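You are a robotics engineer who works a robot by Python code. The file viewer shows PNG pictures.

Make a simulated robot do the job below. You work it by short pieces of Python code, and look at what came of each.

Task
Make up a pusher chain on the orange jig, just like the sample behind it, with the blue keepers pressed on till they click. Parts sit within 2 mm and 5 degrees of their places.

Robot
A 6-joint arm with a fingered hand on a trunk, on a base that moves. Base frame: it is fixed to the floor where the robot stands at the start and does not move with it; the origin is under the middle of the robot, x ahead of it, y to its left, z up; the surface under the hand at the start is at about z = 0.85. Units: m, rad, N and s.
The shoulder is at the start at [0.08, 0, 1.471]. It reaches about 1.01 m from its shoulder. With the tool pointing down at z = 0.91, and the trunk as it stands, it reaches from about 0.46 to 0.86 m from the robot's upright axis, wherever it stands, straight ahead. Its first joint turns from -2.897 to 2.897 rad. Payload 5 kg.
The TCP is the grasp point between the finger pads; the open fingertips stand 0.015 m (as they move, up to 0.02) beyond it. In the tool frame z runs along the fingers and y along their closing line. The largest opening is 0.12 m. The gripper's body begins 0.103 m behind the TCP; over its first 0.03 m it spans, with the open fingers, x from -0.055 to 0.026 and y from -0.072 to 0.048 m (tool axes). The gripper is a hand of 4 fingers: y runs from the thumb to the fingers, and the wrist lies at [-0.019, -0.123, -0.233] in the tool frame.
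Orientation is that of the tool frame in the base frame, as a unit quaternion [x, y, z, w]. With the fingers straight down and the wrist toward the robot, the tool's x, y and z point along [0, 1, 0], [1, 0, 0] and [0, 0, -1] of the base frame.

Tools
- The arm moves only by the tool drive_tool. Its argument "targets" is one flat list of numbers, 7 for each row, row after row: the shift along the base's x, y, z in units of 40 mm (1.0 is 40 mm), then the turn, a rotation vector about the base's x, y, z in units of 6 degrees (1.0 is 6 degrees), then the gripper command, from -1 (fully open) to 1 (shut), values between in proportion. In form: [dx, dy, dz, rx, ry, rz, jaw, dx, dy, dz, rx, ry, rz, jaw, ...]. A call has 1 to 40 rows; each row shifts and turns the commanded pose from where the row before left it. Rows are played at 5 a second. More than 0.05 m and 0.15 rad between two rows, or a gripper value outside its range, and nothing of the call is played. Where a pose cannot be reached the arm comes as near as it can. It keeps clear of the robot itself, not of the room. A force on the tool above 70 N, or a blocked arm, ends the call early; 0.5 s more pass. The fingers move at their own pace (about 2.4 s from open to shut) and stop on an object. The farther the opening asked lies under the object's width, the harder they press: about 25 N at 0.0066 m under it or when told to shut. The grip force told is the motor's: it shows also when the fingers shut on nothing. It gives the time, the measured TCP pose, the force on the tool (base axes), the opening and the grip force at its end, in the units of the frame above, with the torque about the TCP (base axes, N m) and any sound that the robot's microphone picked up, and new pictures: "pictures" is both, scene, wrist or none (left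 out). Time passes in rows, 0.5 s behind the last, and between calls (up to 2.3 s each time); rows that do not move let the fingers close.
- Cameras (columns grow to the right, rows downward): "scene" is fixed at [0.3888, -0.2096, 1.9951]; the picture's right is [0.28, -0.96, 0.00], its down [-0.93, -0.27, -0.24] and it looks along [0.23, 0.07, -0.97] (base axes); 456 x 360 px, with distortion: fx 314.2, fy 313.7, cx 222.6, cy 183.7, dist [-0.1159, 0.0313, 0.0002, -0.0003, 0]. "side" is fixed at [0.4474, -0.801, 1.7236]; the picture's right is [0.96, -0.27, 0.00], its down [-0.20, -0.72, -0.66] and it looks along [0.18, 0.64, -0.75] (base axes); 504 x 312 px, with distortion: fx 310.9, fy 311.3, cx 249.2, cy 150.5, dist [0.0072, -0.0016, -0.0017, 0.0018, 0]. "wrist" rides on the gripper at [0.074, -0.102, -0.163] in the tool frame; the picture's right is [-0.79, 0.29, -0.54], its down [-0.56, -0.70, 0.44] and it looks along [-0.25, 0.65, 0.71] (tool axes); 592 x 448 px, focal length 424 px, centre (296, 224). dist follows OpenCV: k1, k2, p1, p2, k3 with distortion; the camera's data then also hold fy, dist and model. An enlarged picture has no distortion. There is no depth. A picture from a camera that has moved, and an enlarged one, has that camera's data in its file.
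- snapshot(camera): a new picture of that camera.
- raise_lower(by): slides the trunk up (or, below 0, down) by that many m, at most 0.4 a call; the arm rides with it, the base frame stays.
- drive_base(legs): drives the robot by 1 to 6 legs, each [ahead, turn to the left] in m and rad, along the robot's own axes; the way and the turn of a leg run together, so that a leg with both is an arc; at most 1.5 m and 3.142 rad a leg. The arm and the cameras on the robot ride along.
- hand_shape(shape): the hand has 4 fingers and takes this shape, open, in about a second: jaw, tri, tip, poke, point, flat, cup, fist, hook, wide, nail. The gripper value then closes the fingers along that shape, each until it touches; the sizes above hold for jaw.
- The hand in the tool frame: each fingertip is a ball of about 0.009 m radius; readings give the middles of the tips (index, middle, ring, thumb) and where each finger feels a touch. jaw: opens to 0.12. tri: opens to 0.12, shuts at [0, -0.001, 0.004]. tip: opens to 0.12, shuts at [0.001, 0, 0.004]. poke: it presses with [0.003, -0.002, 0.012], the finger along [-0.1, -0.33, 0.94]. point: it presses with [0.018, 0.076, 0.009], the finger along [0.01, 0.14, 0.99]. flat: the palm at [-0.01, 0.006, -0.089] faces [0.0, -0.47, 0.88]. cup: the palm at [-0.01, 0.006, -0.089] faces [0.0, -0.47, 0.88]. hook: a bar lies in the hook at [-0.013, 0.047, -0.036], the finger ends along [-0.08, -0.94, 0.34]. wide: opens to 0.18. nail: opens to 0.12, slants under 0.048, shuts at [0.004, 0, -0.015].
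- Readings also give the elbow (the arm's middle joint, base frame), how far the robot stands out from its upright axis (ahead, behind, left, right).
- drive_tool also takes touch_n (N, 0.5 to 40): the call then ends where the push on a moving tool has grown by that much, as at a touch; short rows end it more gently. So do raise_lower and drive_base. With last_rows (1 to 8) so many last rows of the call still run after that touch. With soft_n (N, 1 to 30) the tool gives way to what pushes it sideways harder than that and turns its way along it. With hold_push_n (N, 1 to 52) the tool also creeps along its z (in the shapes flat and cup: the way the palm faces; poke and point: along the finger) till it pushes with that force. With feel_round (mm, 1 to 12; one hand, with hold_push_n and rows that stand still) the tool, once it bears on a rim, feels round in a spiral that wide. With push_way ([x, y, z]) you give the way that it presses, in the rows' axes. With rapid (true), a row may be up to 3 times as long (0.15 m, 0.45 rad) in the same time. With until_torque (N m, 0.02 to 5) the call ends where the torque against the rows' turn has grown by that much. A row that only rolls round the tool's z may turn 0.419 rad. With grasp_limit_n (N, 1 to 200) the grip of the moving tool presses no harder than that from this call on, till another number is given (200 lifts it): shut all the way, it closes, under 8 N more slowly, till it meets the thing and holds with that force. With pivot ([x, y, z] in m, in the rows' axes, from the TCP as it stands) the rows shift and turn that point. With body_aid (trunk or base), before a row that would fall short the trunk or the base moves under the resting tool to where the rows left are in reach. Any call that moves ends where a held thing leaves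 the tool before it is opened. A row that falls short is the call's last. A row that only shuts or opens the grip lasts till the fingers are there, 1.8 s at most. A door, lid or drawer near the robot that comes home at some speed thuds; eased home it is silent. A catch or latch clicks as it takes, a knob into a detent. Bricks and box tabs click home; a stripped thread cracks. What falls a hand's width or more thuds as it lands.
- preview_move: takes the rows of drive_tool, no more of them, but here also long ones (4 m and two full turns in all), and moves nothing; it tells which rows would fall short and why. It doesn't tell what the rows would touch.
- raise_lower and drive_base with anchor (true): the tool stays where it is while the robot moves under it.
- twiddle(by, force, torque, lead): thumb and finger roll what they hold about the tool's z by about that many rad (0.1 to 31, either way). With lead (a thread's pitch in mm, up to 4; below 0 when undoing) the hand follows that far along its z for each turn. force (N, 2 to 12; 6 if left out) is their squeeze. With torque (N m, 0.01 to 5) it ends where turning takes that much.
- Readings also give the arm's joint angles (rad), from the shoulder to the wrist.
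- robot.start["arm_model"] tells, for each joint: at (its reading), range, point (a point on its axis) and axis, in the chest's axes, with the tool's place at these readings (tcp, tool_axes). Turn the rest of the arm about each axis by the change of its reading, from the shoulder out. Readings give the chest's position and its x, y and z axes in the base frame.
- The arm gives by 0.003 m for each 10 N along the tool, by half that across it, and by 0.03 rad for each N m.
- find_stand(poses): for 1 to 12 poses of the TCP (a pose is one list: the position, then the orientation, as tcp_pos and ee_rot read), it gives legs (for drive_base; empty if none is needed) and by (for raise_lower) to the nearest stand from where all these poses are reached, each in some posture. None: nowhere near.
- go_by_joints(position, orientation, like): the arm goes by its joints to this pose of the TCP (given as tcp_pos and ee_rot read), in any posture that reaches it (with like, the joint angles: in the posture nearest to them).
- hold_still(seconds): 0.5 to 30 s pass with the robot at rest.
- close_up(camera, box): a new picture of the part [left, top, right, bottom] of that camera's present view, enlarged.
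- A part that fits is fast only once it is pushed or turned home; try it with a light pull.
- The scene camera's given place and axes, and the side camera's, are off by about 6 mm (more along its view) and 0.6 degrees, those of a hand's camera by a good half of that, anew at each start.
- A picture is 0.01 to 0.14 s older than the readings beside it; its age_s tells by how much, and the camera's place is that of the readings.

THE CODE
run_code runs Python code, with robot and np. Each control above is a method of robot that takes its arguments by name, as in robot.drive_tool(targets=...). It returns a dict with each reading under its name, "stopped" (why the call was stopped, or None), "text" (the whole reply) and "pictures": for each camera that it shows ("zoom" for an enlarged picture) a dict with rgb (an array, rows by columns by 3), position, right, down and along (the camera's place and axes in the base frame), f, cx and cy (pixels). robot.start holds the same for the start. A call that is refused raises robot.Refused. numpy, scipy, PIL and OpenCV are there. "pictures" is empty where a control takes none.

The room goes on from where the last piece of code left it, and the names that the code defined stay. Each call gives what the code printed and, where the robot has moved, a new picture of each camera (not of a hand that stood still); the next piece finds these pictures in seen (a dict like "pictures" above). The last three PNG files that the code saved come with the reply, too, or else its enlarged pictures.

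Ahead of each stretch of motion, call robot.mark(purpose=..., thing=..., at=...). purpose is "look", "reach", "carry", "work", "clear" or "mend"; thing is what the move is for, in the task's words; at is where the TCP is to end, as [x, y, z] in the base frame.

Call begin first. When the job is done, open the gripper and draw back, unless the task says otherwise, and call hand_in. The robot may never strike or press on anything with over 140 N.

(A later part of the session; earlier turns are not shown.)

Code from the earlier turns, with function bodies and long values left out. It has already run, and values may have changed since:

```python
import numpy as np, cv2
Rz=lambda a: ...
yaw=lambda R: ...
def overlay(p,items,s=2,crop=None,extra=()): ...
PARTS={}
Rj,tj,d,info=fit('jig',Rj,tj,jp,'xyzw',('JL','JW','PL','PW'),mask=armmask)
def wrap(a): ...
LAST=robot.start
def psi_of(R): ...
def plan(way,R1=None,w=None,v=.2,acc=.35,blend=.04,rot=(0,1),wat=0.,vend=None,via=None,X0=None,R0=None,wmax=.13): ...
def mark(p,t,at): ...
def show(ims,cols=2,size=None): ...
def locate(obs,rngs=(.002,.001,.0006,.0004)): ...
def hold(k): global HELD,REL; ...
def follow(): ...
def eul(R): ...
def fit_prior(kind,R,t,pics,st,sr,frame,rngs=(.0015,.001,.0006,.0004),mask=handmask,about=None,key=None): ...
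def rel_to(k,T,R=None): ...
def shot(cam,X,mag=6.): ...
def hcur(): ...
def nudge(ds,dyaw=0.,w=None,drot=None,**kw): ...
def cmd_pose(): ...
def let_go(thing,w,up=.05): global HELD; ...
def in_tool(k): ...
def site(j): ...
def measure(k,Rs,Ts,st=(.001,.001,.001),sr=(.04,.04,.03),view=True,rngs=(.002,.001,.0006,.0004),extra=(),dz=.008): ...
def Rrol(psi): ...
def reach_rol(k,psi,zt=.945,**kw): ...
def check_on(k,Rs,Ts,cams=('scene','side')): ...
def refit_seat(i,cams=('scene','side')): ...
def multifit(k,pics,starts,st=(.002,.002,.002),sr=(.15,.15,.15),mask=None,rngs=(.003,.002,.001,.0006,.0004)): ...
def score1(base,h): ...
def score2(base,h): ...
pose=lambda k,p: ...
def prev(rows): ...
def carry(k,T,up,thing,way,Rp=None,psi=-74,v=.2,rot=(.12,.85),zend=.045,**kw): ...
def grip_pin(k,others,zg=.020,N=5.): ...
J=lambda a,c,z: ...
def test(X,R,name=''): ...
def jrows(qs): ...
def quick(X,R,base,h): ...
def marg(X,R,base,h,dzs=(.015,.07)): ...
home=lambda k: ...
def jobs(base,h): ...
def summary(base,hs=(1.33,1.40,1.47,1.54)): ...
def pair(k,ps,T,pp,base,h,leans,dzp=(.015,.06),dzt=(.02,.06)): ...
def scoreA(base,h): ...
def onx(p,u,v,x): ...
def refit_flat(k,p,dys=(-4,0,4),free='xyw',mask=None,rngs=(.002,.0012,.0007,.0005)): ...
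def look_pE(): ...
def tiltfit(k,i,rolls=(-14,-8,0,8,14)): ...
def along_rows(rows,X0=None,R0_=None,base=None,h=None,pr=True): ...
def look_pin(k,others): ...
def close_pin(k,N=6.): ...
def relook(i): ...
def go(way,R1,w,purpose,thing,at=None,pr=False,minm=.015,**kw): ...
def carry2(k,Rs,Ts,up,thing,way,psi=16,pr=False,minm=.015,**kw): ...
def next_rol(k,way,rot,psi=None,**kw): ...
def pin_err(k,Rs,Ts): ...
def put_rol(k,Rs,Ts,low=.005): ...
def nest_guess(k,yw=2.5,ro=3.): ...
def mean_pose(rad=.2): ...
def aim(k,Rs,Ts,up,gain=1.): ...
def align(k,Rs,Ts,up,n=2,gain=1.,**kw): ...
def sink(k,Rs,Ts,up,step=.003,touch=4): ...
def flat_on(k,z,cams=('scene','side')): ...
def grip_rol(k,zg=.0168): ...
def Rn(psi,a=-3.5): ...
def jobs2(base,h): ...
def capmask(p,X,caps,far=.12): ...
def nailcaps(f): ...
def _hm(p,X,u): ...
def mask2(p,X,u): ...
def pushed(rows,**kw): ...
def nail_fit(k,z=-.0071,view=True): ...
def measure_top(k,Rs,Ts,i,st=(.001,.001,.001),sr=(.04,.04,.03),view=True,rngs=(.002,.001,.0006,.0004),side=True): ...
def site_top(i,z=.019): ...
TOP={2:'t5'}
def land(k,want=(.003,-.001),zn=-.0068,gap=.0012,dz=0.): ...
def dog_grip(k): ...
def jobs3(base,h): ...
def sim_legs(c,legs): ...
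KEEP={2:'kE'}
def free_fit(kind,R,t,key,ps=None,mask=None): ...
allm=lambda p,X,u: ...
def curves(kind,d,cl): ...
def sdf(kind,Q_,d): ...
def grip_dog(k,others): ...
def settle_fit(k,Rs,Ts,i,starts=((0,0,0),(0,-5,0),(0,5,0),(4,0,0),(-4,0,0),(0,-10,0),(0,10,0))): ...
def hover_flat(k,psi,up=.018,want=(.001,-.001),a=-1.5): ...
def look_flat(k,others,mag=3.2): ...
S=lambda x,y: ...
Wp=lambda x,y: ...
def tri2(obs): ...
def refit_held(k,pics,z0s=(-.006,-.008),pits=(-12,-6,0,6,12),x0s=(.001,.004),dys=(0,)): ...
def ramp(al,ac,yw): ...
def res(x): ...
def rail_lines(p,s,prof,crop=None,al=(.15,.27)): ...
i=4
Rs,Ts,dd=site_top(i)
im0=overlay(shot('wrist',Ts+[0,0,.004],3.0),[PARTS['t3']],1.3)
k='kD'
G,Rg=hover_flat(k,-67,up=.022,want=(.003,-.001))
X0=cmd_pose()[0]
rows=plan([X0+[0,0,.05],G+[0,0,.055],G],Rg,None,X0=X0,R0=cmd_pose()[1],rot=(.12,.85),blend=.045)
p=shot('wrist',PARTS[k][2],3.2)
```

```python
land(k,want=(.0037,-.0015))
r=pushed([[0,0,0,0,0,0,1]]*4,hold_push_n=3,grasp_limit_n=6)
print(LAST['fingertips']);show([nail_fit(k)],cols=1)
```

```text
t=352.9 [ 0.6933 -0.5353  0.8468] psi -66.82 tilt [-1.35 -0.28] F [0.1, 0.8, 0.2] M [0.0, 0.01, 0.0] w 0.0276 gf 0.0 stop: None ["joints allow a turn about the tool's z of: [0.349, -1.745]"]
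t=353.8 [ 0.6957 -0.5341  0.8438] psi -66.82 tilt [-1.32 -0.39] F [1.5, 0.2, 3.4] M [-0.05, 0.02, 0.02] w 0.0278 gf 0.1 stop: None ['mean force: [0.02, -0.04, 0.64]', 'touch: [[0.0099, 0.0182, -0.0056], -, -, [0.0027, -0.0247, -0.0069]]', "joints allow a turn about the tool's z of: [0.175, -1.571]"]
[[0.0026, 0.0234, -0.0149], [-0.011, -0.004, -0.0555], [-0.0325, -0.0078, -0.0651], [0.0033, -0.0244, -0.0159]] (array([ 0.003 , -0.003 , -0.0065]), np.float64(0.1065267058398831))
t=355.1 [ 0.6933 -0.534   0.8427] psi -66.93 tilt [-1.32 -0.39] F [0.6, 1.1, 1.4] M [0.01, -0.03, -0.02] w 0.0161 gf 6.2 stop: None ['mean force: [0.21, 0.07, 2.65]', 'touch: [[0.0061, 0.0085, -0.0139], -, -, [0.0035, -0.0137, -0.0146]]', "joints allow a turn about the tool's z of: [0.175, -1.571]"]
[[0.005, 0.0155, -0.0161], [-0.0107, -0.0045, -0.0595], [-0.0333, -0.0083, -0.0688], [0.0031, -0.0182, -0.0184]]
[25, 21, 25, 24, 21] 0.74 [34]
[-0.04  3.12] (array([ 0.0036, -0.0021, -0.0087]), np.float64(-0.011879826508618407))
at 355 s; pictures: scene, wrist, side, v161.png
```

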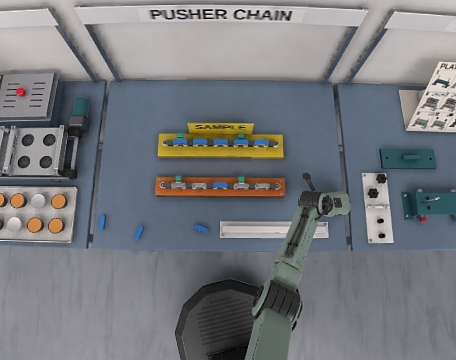

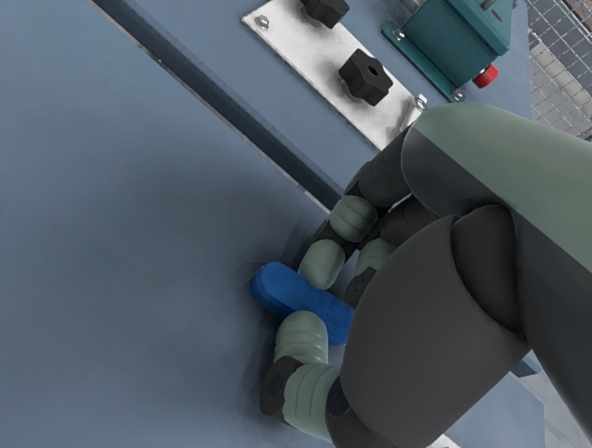

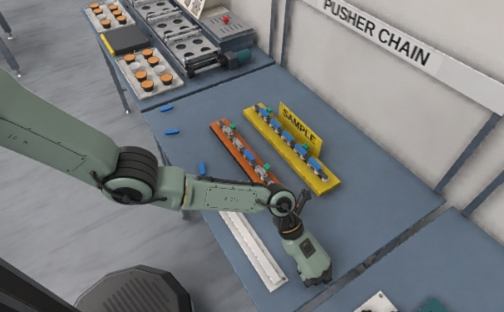

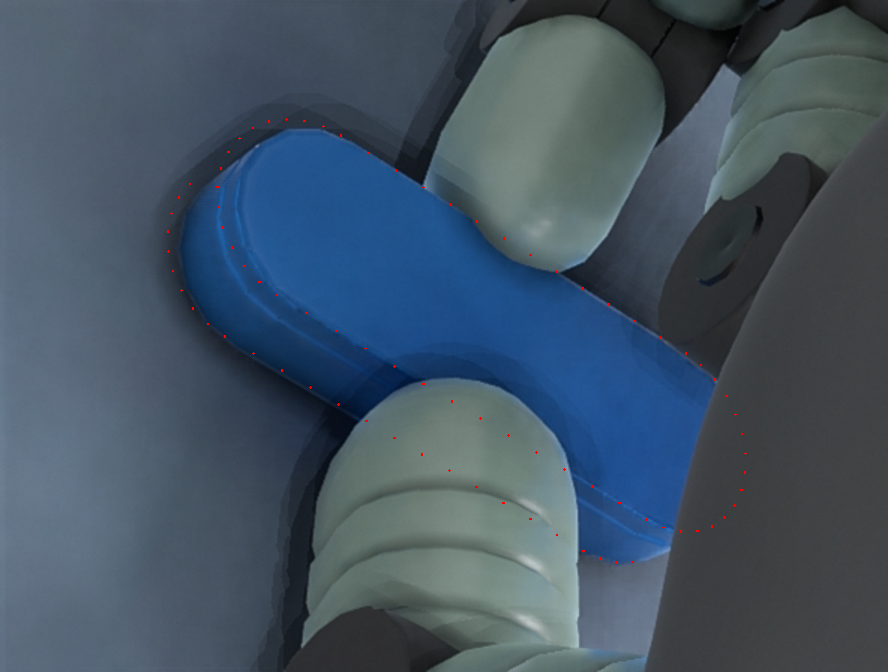

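```python
p=shot('wrist',PARTS[k][2]+[0,0,.003],3.2);refit_held(k,[p],z0s=(-.007,-.008),pits=(0,),x0s=(.0015,.003,.0045),dys=(0,))
im=overlay(p,[PARTS[k]],1.3);print(eul(PARTS[k][1]),in_tool(k))
i=4;Rs,Ts,dd=site_top(i,.022)
X,Rh=hcur();Rp=Rz(np.radians(yaw(PARTS[k][1])));PARTS[k][1]=Rp;hold(k)
r=carry2(k,Rs,Ts,.0135,'blue keeper',way=lambda a,b:[a+[0,0,.085],b+[0,0,.035]],psi=16,rot=(.12,.85),blend=.05,acc=.2)
if not r['stopped']: b,s_,ps=settle_fit(k,Rs,Ts,i)
```

```text
39 [ 2.5 -1.6 -8.2] [ 0.3 -0.9 -1.6]
39 [ 2.6 -1.8 -8.4] [ 0.5 -0.7 -1.7]
38 [ 2.6 -1.8 -8.4] [ 0.5 -0.7 -1.7]
37 [ 2.8 -2.  -8.7] [ 0.7 -0.5 -1.9]
37 [ 2.8 -2.1 -8.8] [ 0.7 -0.5 -1.9]
[-0.99  1.02] (array([ 0.0025, -0.0016, -0.0082]), np.float64(1.5434314506743192))
margin 0.35
19 rows; every row is in reach
t=359.3 [ 0.6826 -0.2754  0.9026] psi 16.42 tilt [ 0.16 -1.12] F [-0.1, 0.1, 0.4] M [-0.03, 0.02, 0.0] w 0.0118 gf 5.8 stop: None ['touch: [[0.0049, 0.0062, -0.0138], -, -, [0.0022, -0.0099, -0.0159]]', "joints allow a turn about the tool's z of: [2.094, -1.222]"]
hand (array([ 0.01,  1.82, -0.74,  0.99, -0.46, -1.75]), 142, 0.59) part {'dt': array([ 0.9 , -1.11,  1.81]), 'dr': array([ 2.57,  0.89, -1.67]), 'n': [47, 27], 'inl': 0.72}
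kD off mm (along, across, up) [-0.6  -1.25 12.59] yaw 1.58 roll/pitch [-2.74  0.94] [ 3.3 -2.4 -6.5]
[57, 64, 59, 58, 58, 44, 59] 0.88 [45, 28]
hand (array([ 0.01,  1.82, -0.73,  0.95, -0.46, -1.7 ]), 141, 0.59) part {'dt': array([ 0.37, -0.14, -0.29]), 'dr': array([-0.02,  0.94, -0.53]), 'n': [48, 28], 'inl': 0.7}
kD off mm (along, across, up) [-0.52 -1.2  12.45] yaw 1.46 roll/pitch [-2.99  0.56] [ 3.2 -2.4 -6.4]
[[-0.51 -1.69 12.64]
 [-0.53 -0.72 12.27]]
at 359 s; pictures: scene, wrist, side, v162.png
```

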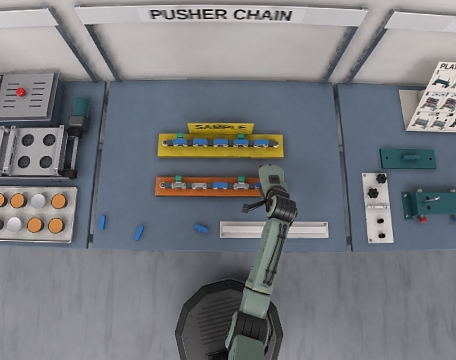

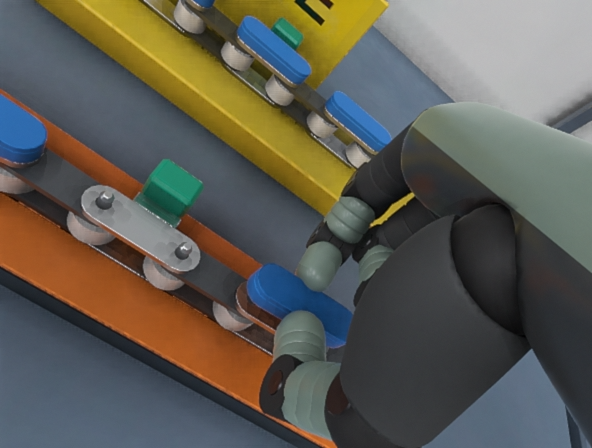

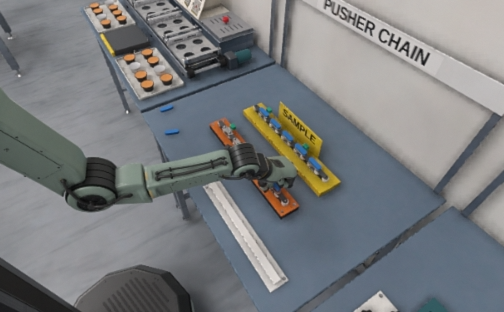

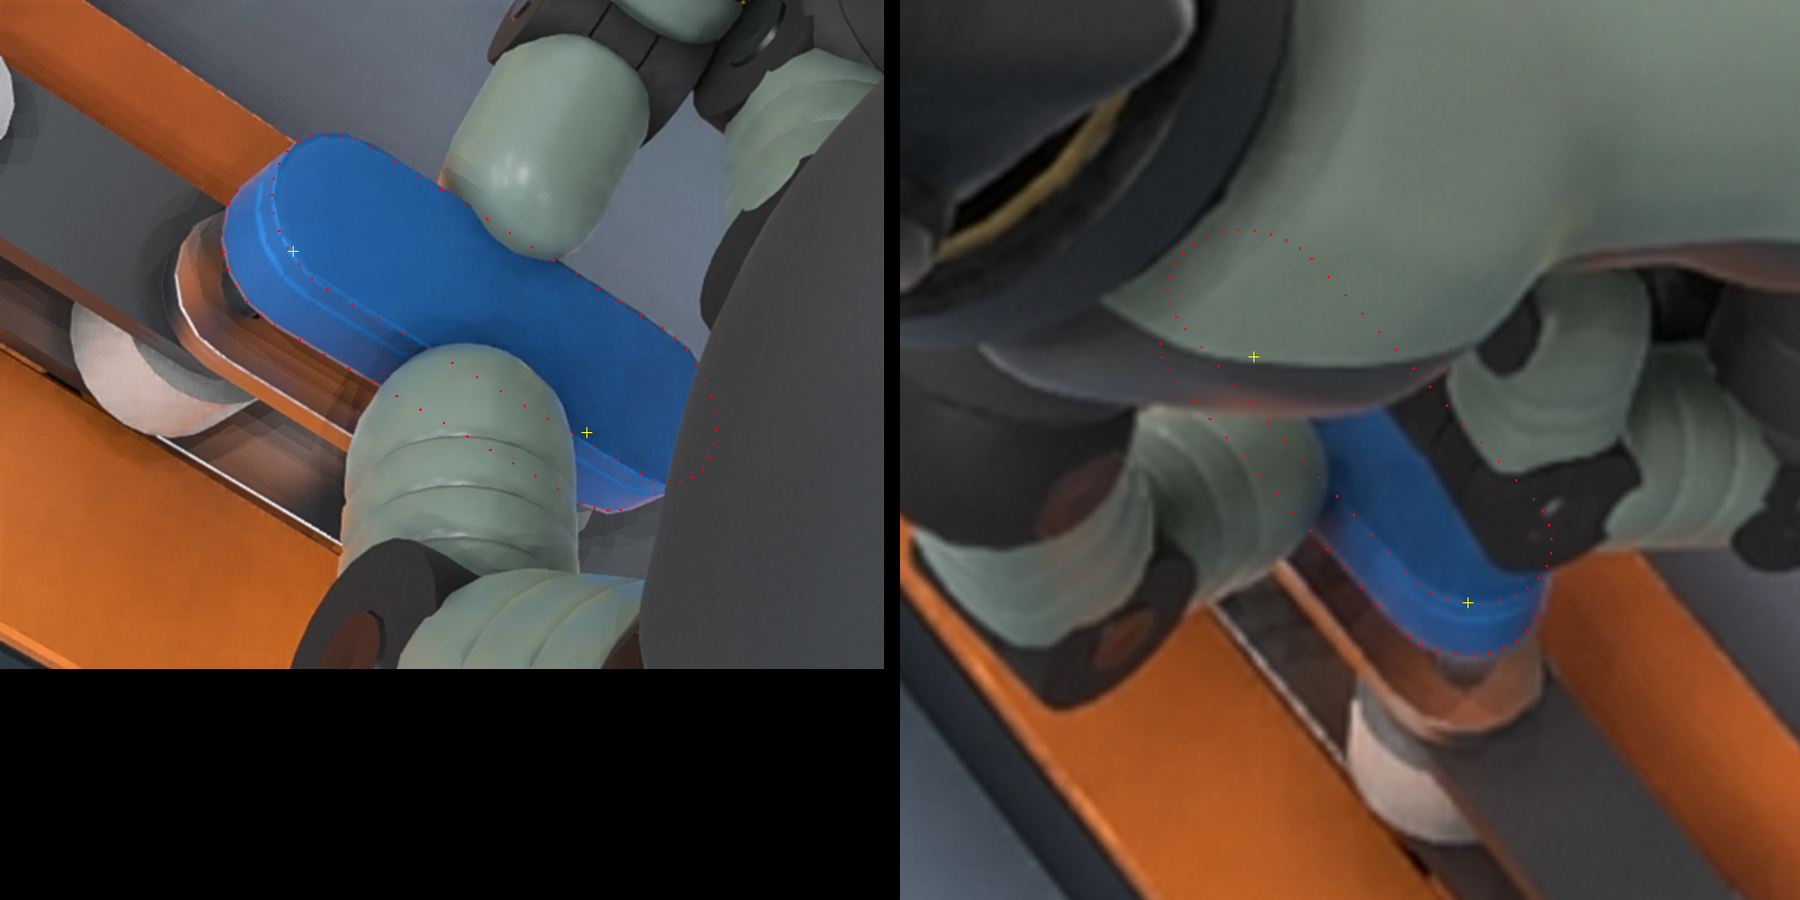

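```python
def relocate(k,Rs,Ts,i,b,s_,ps,extra=()):
    ks=['rA','rB','rD','rC','rE','rF']
    ps2=list(ps)+[(b,TOP[i])]+[(shot('wrist',PARTS[j][2]+[0,0,.004],3.0),j) for j in extra]
    print(locate(ps2,(.0015,.001,.0006,.0004)));follow();X,Rh=hcur()
    R,t,info=fit_prior(*PARTS[k],[b,s_],(.001,.001,.001),(.04,.04,.03),Rh,about=PARTS[k][2],mask=mask2,rngs=(.001,.0006,.0004),key=k);PARTS[k][1:]=R,t;hold(k)
    print(info,rel_to(k,Ts,Rs),np.round(in_tool(k)[0]*1e3,1));print(np.round(pin_err(k,Rs,Ts),2))
    show([overlay(b,[PARTS[k],PARTS[TOP[i]]],1.5),overlay(s_,[PARTS[k],PARTS[TOP[i]]],5,(PARTS[k][2],.048))])
relocate(k,Rs,Ts,i,b,s_,ps,['t4'])
```

```text
(array([ 0.1 ,  2.09, -0.85,  0.25, -0.1 , -1.54]), 275, 0.53)
{'dt': array([0.02, 0.03, 0.09]), 'dr': array([ 0.09,  0.28, -0.14]), 'n': [48, 27], 'inl': 0.72} off mm (along, across, up) [-0.78 -1.   12.24] yaw 1.61 roll/pitch [-3.1   0.81] [ 3.2 -2.4 -6.3]
[[-0.77 -1.54 12.51]
 [-0.79 -0.47 11.97]]
at 359 s; pictures: v163.png
```

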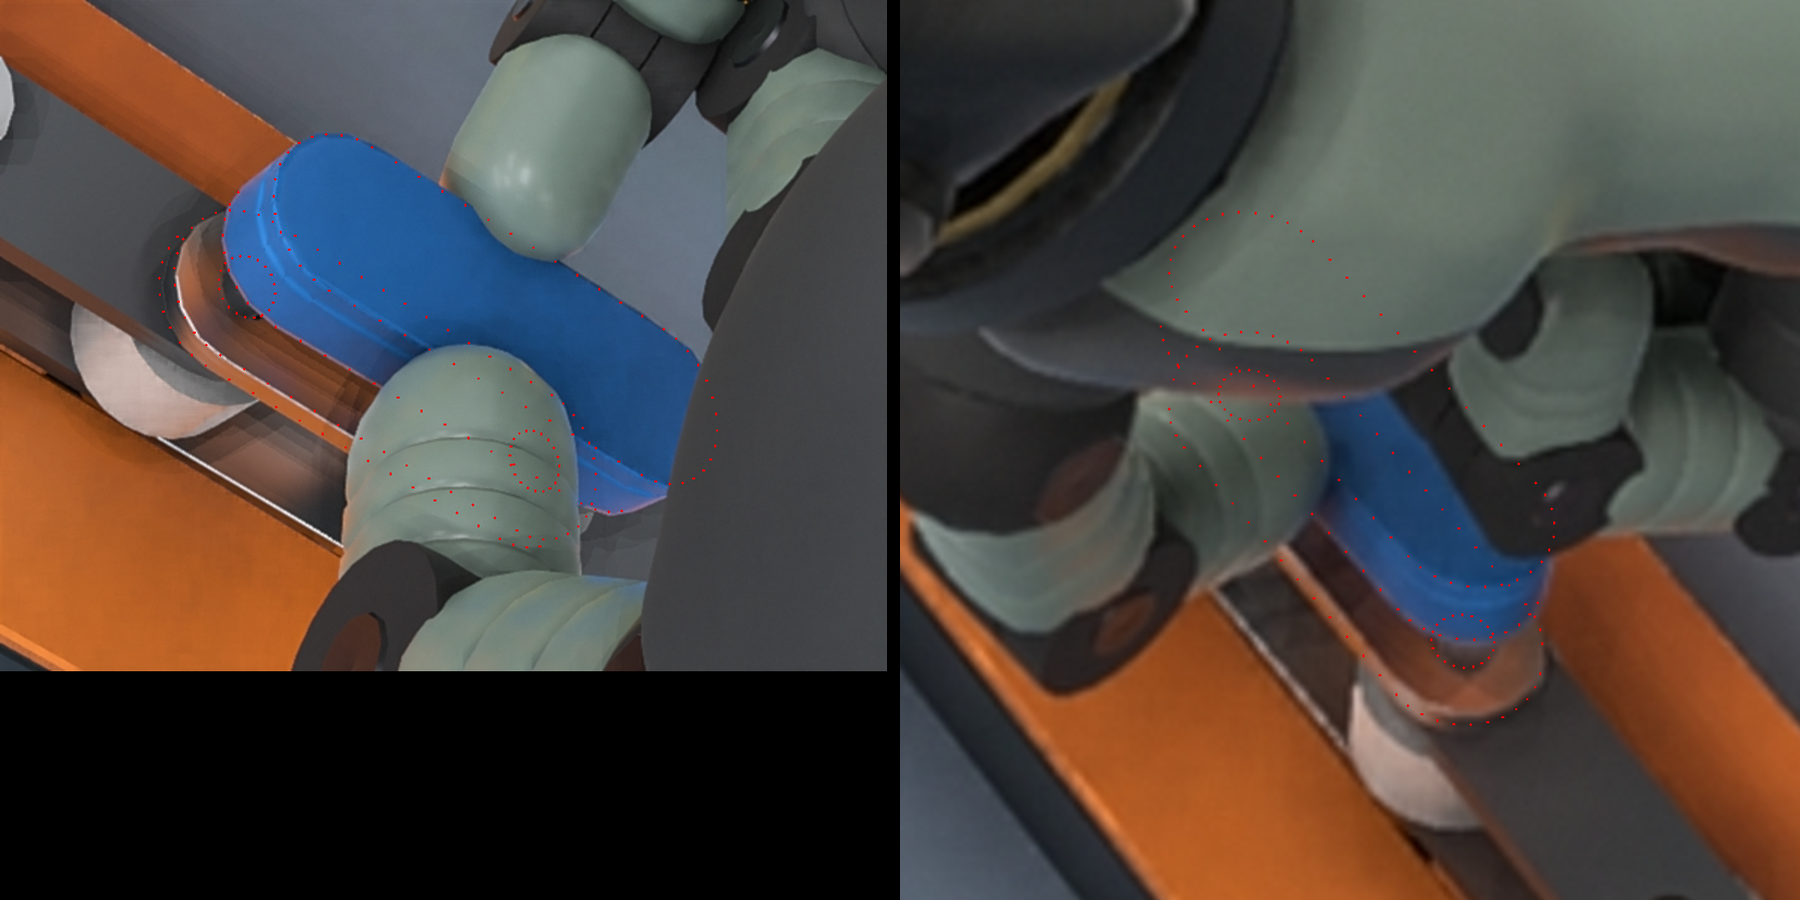

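```python
mark('work','blue keeper',hcur()[0]-[0,0,.0125])
r=sink(k,Rs,Ts,-.0005,.002,3)
b,s_,ps=measure_top(k,Rs,Ts,i);print(np.round(pin_err(k,Rs,Ts),2))
```

```text
lateral [  1.87   0.81 -11.87]
t=361.0 [ 0.6838 -0.2758  0.8915] psi 14.75 tilt [ 0.4  -4.36] F [-0.4, 0.1, 2.7] M [-0.02, 0.03, 0.03] w 0.0121 gf 6.0 stop: None ['touch: [[0.0047, 0.0073, -0.0154], -, -, [0.0023, -0.0096, -0.0155]]', "joints allow a turn about the tool's z of: [2.094, -1.396]"]
hand (array([ 0.47,  1.57, -0.03,  1.3 , -0.74, -2.23]), 131, 0.54) part {'dt': array([-0.64, -0.51,  0.17]), 'dr': array([ 1.65, -3.56,  0.53]), 'n': [29, 24], 'inl': 0.45}
kD off mm (along, across, up) [0.97 0.01 0.57] yaw -0.87 roll/pitch [-1.65 -3.23] [ 3.  -2.7 -6. ]
[[ 1.01  0.3  -0.49]
 [ 0.94 -0.27  1.64]]
at 361 s; pictures: scene, wrist, side, v164.png
```

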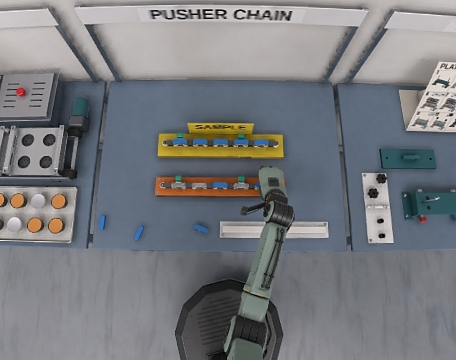

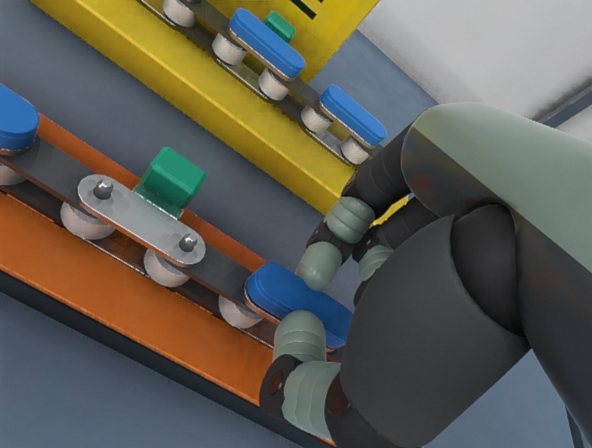

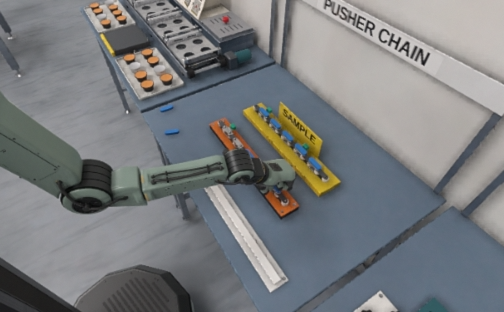

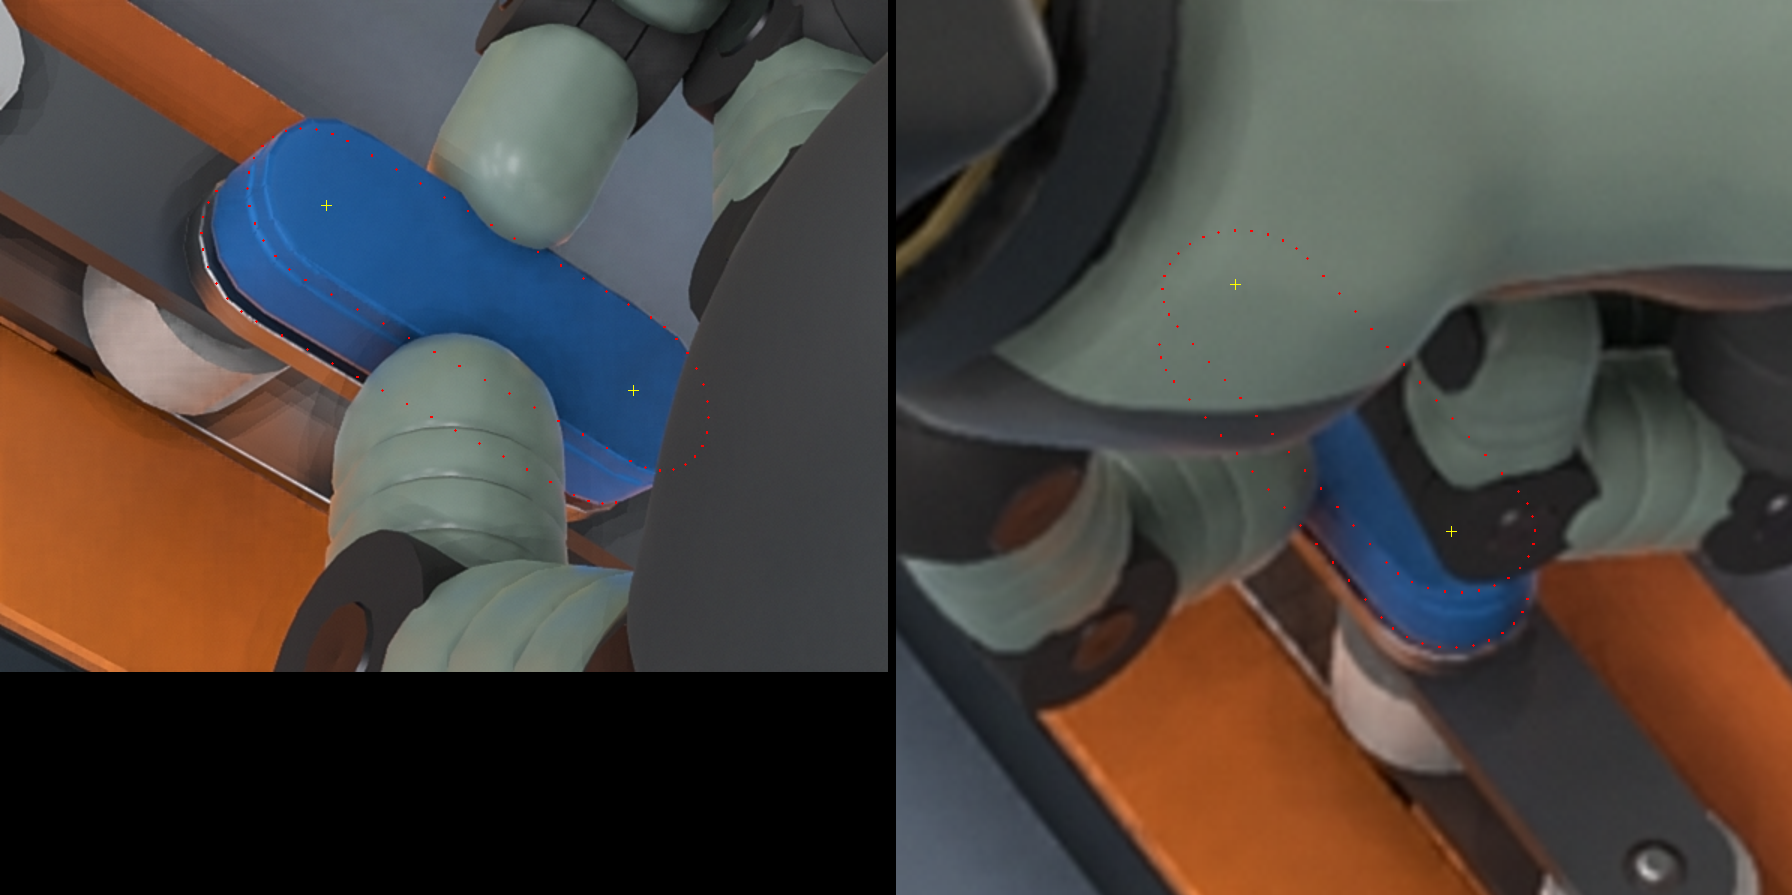

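```python
r=pushed([[0,0,0,0,0,0,1]]*5,hold_push_n=12)
show([overlay(shot('wrist',PARTS[k][2]+[0,0,.002],3.0),[],1.5),overlay(shot('side',Ts),[],5,(Ts,.048))])
```

```text
t=362.5 [ 0.684  -0.2755  0.8869] psi 14.75 tilt [ 0.51 -4.59] F [-2.6, -0.4, 10.5] M [0.01, 0.05, -0.03] w 0.0091 gf 4.5 stop: None ['mean force: [-1.46, 0.4, 7.36]', 'touch: [[0.0024, 0.0043, -0.0093], -, -, [0.0034, -0.01, -0.0169]]', "joints allow a turn about the tool's z of: [1.92, -1.396]"]
at 363 s; pictures: scene, wrist, side, v165.png
```

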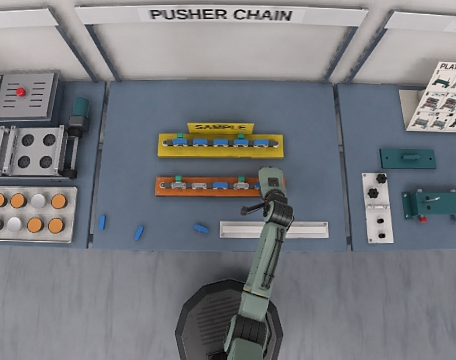

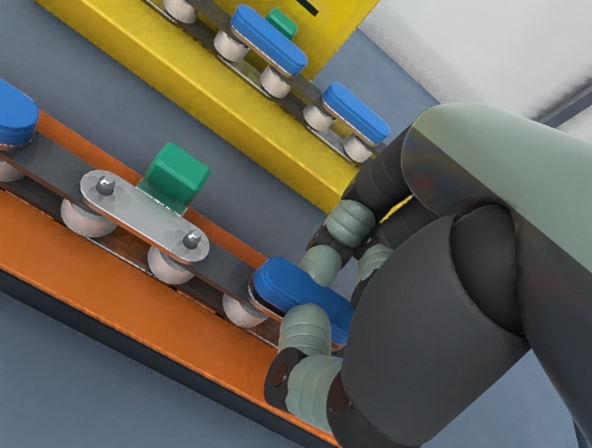

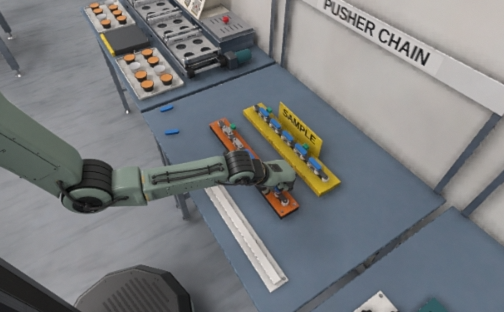

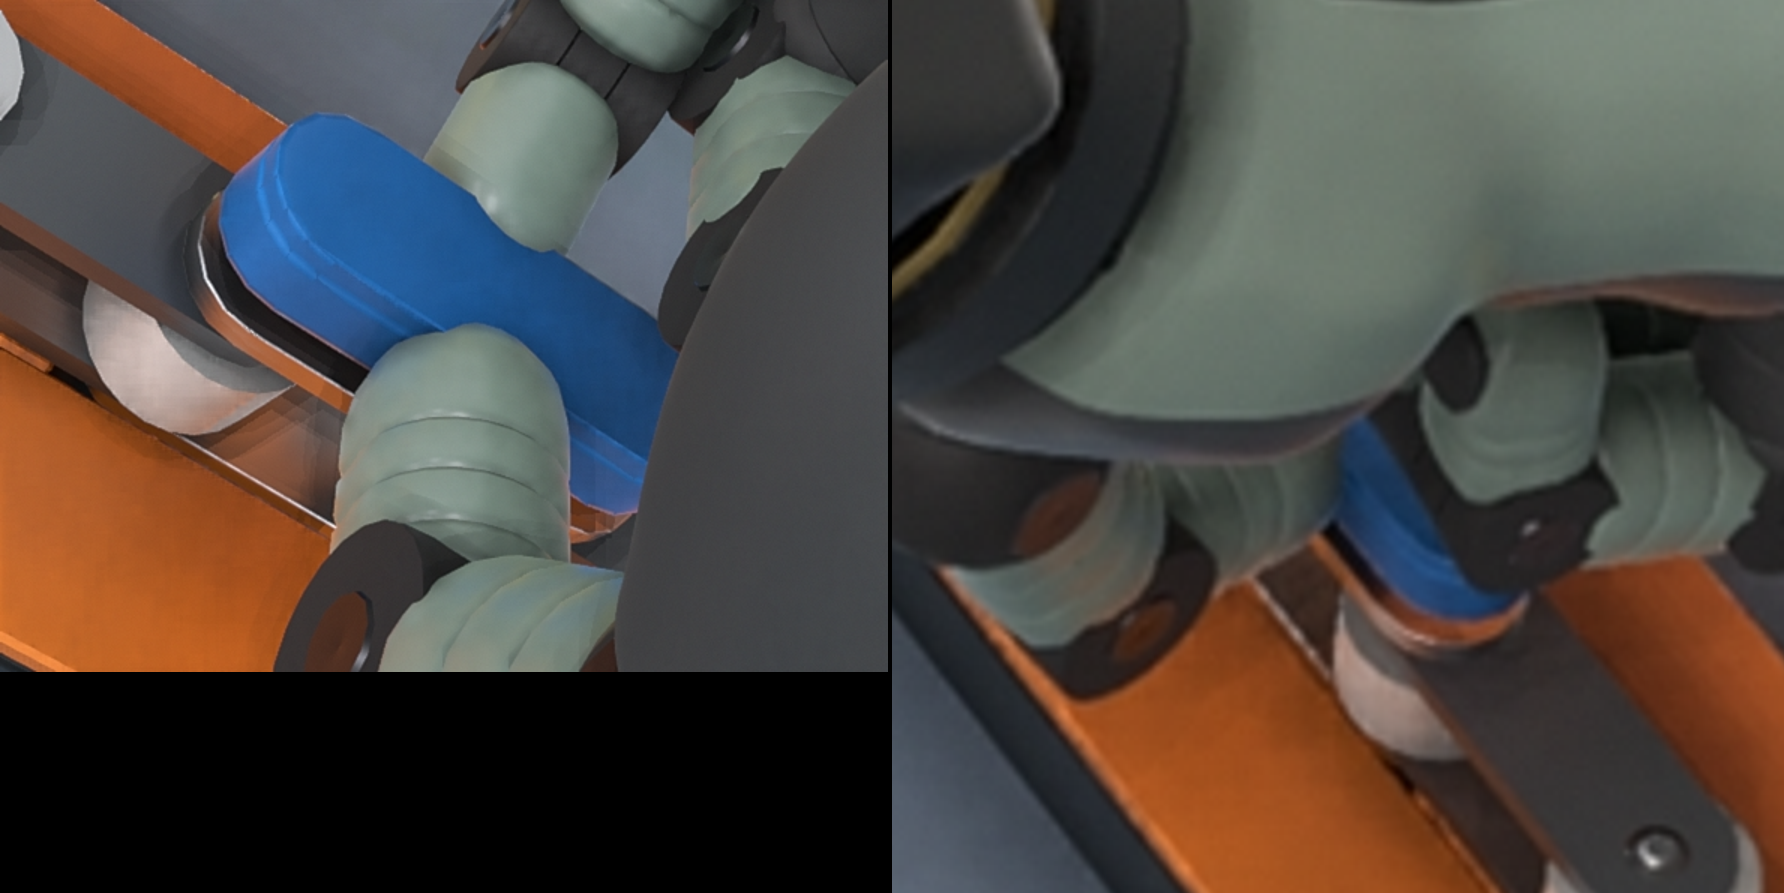

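```python
Tj=np.r_[Ts[:2],tj[2]]
ps=[(shot('wrist',Tj-Rj[:,0]*.045,2.4),'jig'),(shot('wrist',PARTS['t4'][2]+[0,0,.004],3.0),'t4'),(shot('wrist',PARTS['rC'][2]+[0,0,.012],3.0),'rC')]
print(locate(ps,(.003,.0015,.0008,.0005)));follow()
b=shot('wrist',Ts+[0,0,.0],3.0);s_=shot('side',Ts)
multifit(k,[b,s_],((0,0,0),(-8,0,0),(-15,0,0),(-22,0,0)),st=(.002,.002,.002),sr=(.15,.1,.06),rngs=(.002,.001,.0006,.0004));print(rel_to(k,Ts,Rs),in_tool(k),LAST['fingertips'])
show([overlay(b,[PARTS[k],PARTS['t3'],PARTS['rE']],1.5),overlay(s_,[PARTS[k],PARTS['t3'],PARTS['rF']],5,(Ts,.048))])
```

```text
(array([ 0.42,  0.89,  0.49, -0.73, -1.05, -0.2 ]), 207, 0.53)
[23, 36, 34, 30] 0.77 [28, 19]
off mm (along, across, up) [-0.1  -0.37 -0.69] yaw 1.46 roll/pitch [-10.21   3.51] (array([ 0.0041, -0.0032, -0.0074]), np.float64(4.626052899949514)) [[0.0043, 0.0115, -0.0148], [-0.0117, -0.0037, -0.067], [-0.0326, -0.0061, -0.0759], [0.0026, -0.0149, -0.0179]]
at 363 s; pictures: v166.png
```

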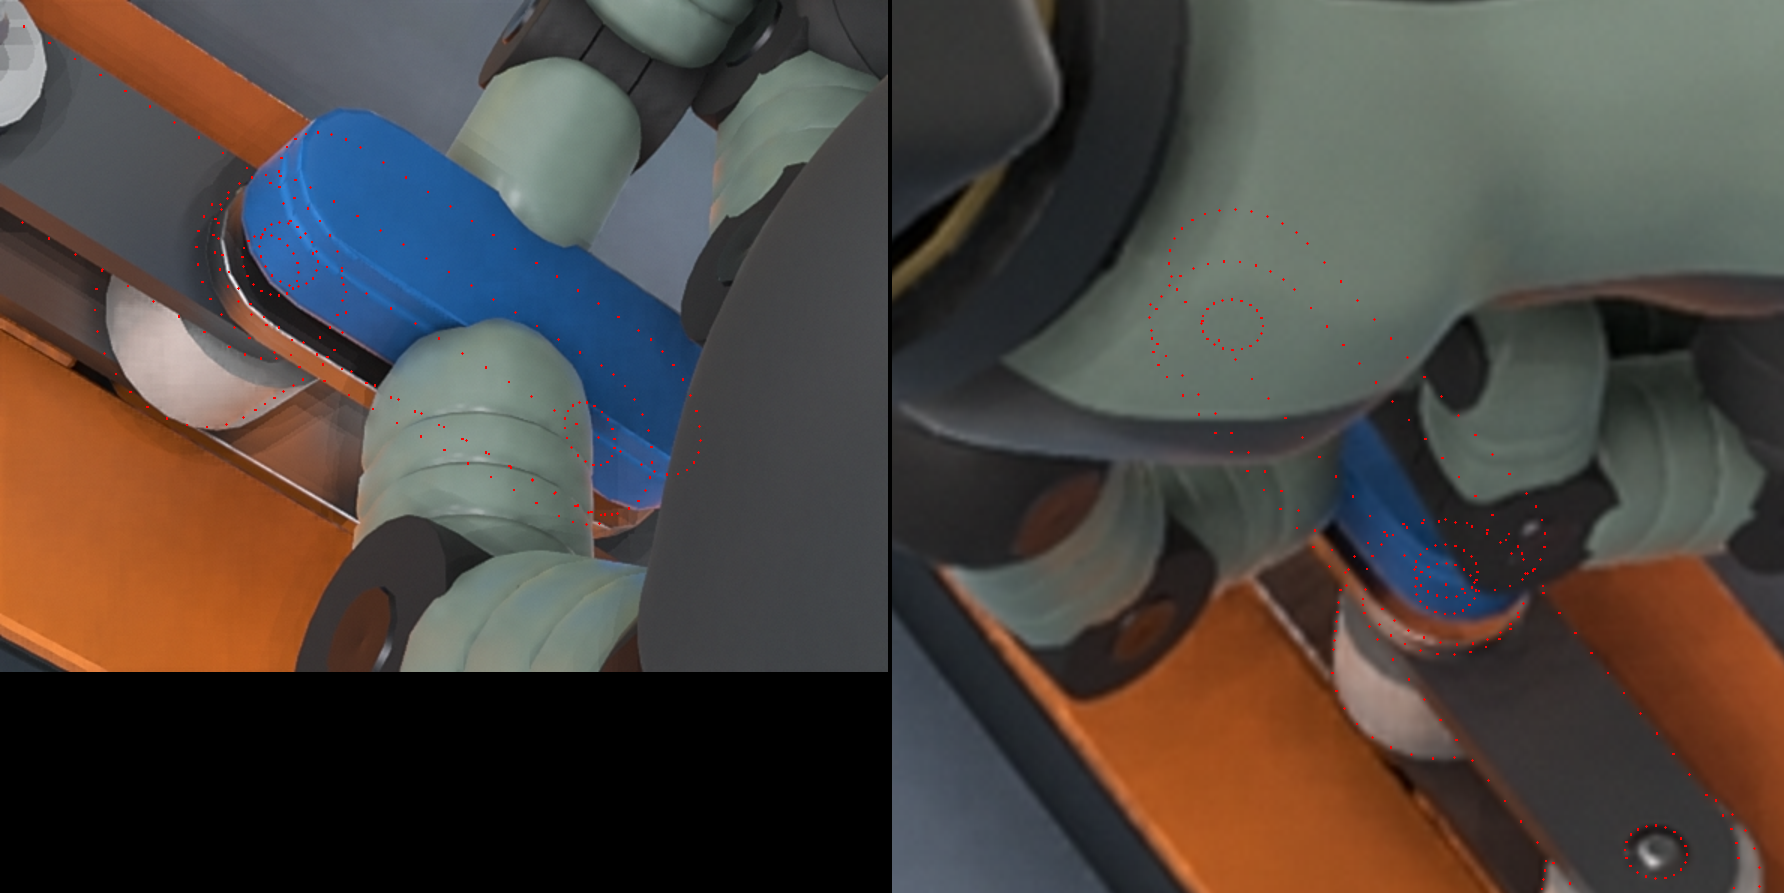

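```python
mark('clear','blue keeper',hcur()[0]+[0,0,.05])
r=nudge([[0,0,.003],[0,0,.003]]);r=nudge([[0,0,0]],w=.028);HELD=None
ps=[(shot('wrist',Tj-Rj[:,0]*.045,2.4),'jig'),(shot('wrist',PARTS['t4'][2]+[0,0,.004],3.0),'t4'),(shot('wrist',PARTS['rC'][2]+[0,0,.012],3.0),'rC')]
print(locate(ps,(.003,.0015,.0008,.0005)))
b=shot('wrist',Ts+[0,0,.0],3.0);s_=shot('side',Ts);PARTS[k][1:]=Rs.copy(),Ts+[0,0,.002]
multifit(k,[b,s_],((0,0,0),(-8,0,0),(5,0,0),(0,3,0),(0,-3,0)),st=(.001,.001,.002),sr=(.1,.1,.06),rngs=(.002,.001,.0006,.0004));HELD=None;print(rel_to(k,Ts,Rs),in_tool(k),LAST['fingertips'])
show([overlay(b,[PARTS[k]],1.5),overlay(s_,[PARTS[k]],5,(Ts,.048))])
```

```text
t=363.5 [ 0.6849 -0.2759  0.8877] psi 14.75 tilt [ 0.4  -4.36] F [-1.2, 1.2, -0.8] M [0.0, -0.01, 0.01] w 0.0075 gf 5.9 stop: None ['touch: [[0.0013, 0.0057, -0.0089], -, -, [0.0028, -0.0106, -0.0151]]', "joints allow a turn about the tool's z of: [2.094, -1.396]"]
t=365.2 [ 0.6849 -0.276   0.8878] psi 14.75 tilt [ 0.4  -4.36] F [0.1, 0.1, -0.8] M [-0.02, 0.02, -0.02] w 0.0275 gf 0.2 stop: None ['mean force: [0.12, 0.08, 0.23]', "joints allow a turn about the tool's z of: [2.094, -1.396]"]
(array([ 0.41,  1.95, -0.51, -1.02, -1.61,  0.71]), 212, 0.49)
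[57, 58, 45, 58, 42] 0.7 [57, 26]
off mm (along, across, up) [-0.04  0.18  2.2 ] yaw -1.38 roll/pitch [-0.13 -0.05] (array([ 0.0041, -0.0029, -0.0103]), np.float64(1.7238190037114265)) [[0.004, 0.0229, -0.0142], [-0.0108, -0.0047, -0.0556], [-0.0329, -0.0093, -0.066], [0.0023, -0.0238, -0.0161]]
at 365 s; pictures: scene, wrist, side, v167.png
```

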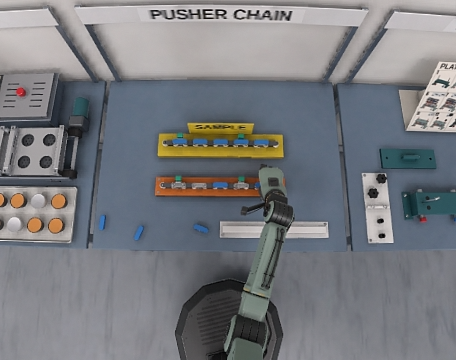

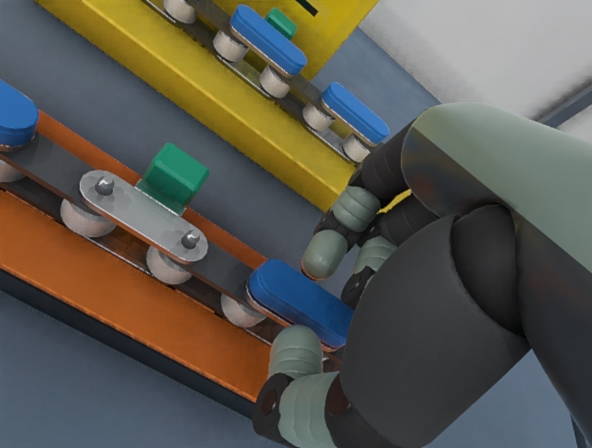

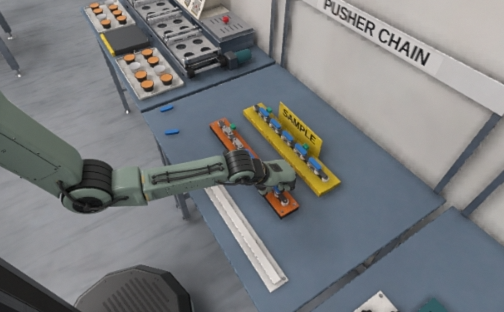

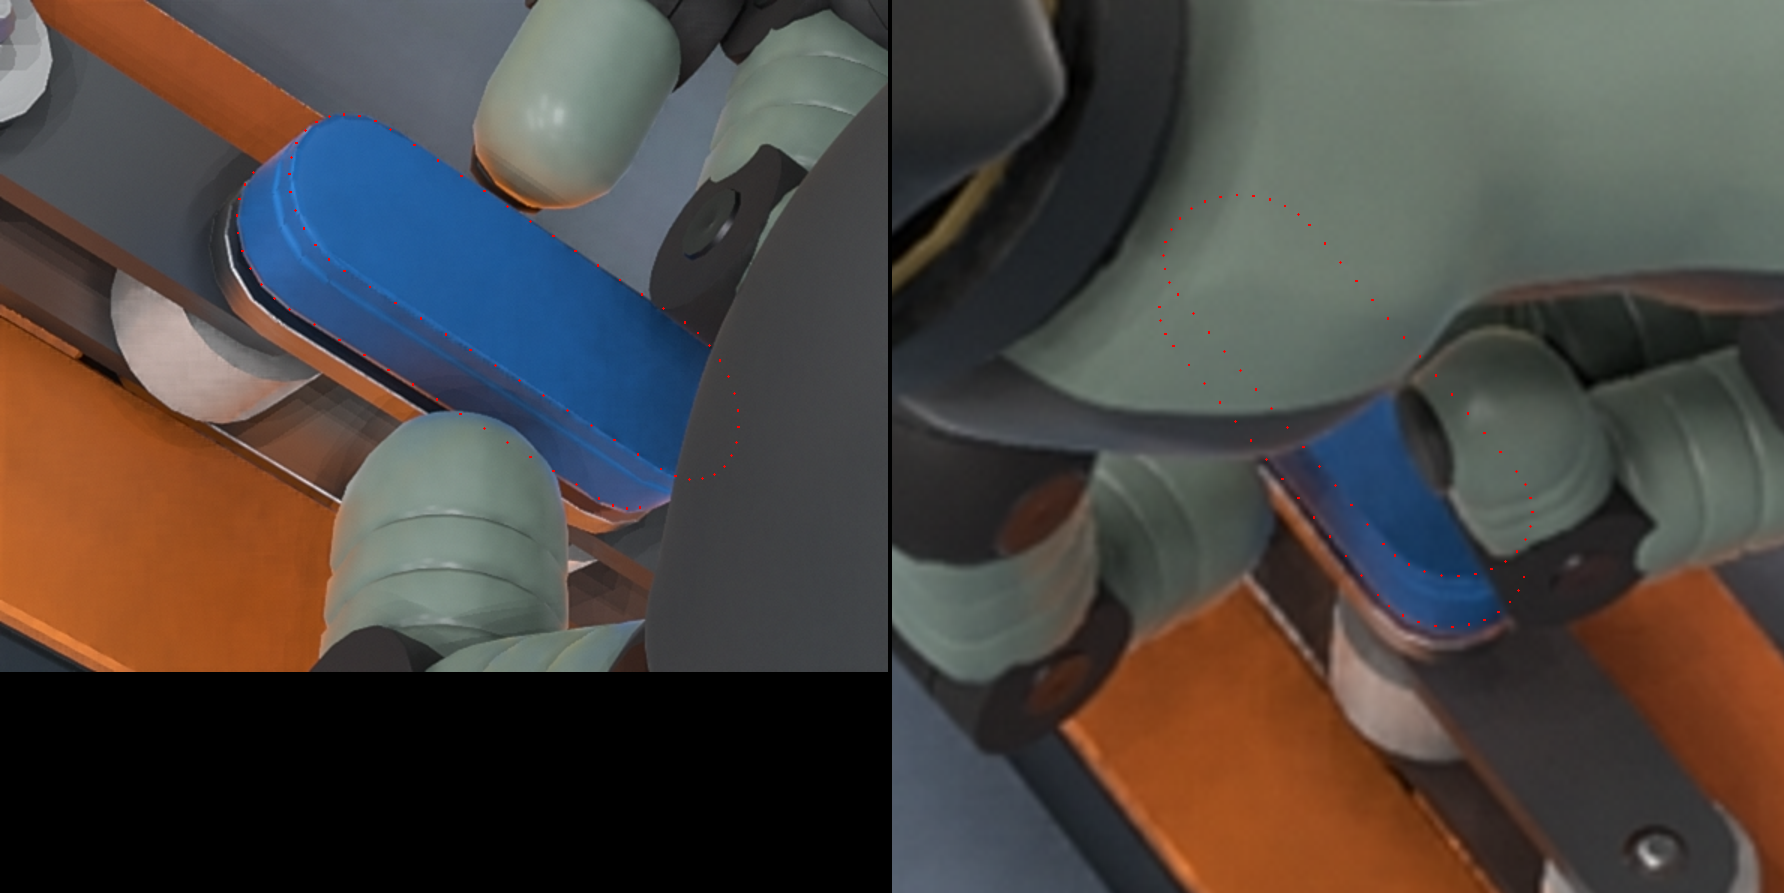

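```python
KEEP[4]='kD'
def end_grip(k,psi0,off=.01975,skew=-7.7,a=-1.5,zn=-.0068):
    _,R,t=PARTS[k];pa=min((wrap(yaw(R)+90),wrap(yaw(R)-90)),key=lambda x:abs(wrap(x-psi0)))
    right=np.array([np.sin(np.radians(pa)),-np.cos(np.radians(pa)),0]);Rg=Rn(pa+skew,a)
    return t+right*off-Rg@[.0038,-.0018,zn],Rg
k='kC';Gg,Rg=end_grip(k,-2.6);G=Gg+[0,0,.022];X0=cmd_pose()[0];print(G,psi_of(Rg))
r=go([X0+[0,0,.055],G+[0,0,.06],G],Rg,None,'reach','blue keeper',at=Gg,rot=(.12,.85),blend=.045)
p=shot('wrist',PARTS[k][2],3.2);print(locate([(p,k),(shot('wrist',tj-Rj[:,0]*.1-Rj[:,1]*.03,2),'jig')],(.003,.002,.001,.0006,.0004)),in_tool(k));show([overlay(p,[PARTS[k]],1.3)],cols=1)
```

```text
[ 0.471  -0.1269  0.8657] -10.292111480028163
margin 0.11
12 rows; every row is in reach
t=367.9 [ 0.4704 -0.1275  0.8634] psi -10.22 tilt [-0.45 -1.42] F [-0.8, 0.5, -0.5] M [-0.04, 0.02, 0.03] w 0.027 gf 0.1 stop: None ["joints allow a turn about the tool's z of: [2.269, -3.665]"]
(array([ 0.8 ,  0.1 , -0.27, -0.77,  0.27,  0.69]), 166, 0.82) (array([ 0.0229, -0.0053,  0.0123]), np.float64(7.641588781036816))
at 368 s; pictures: scene, wrist, side, v168.png
```

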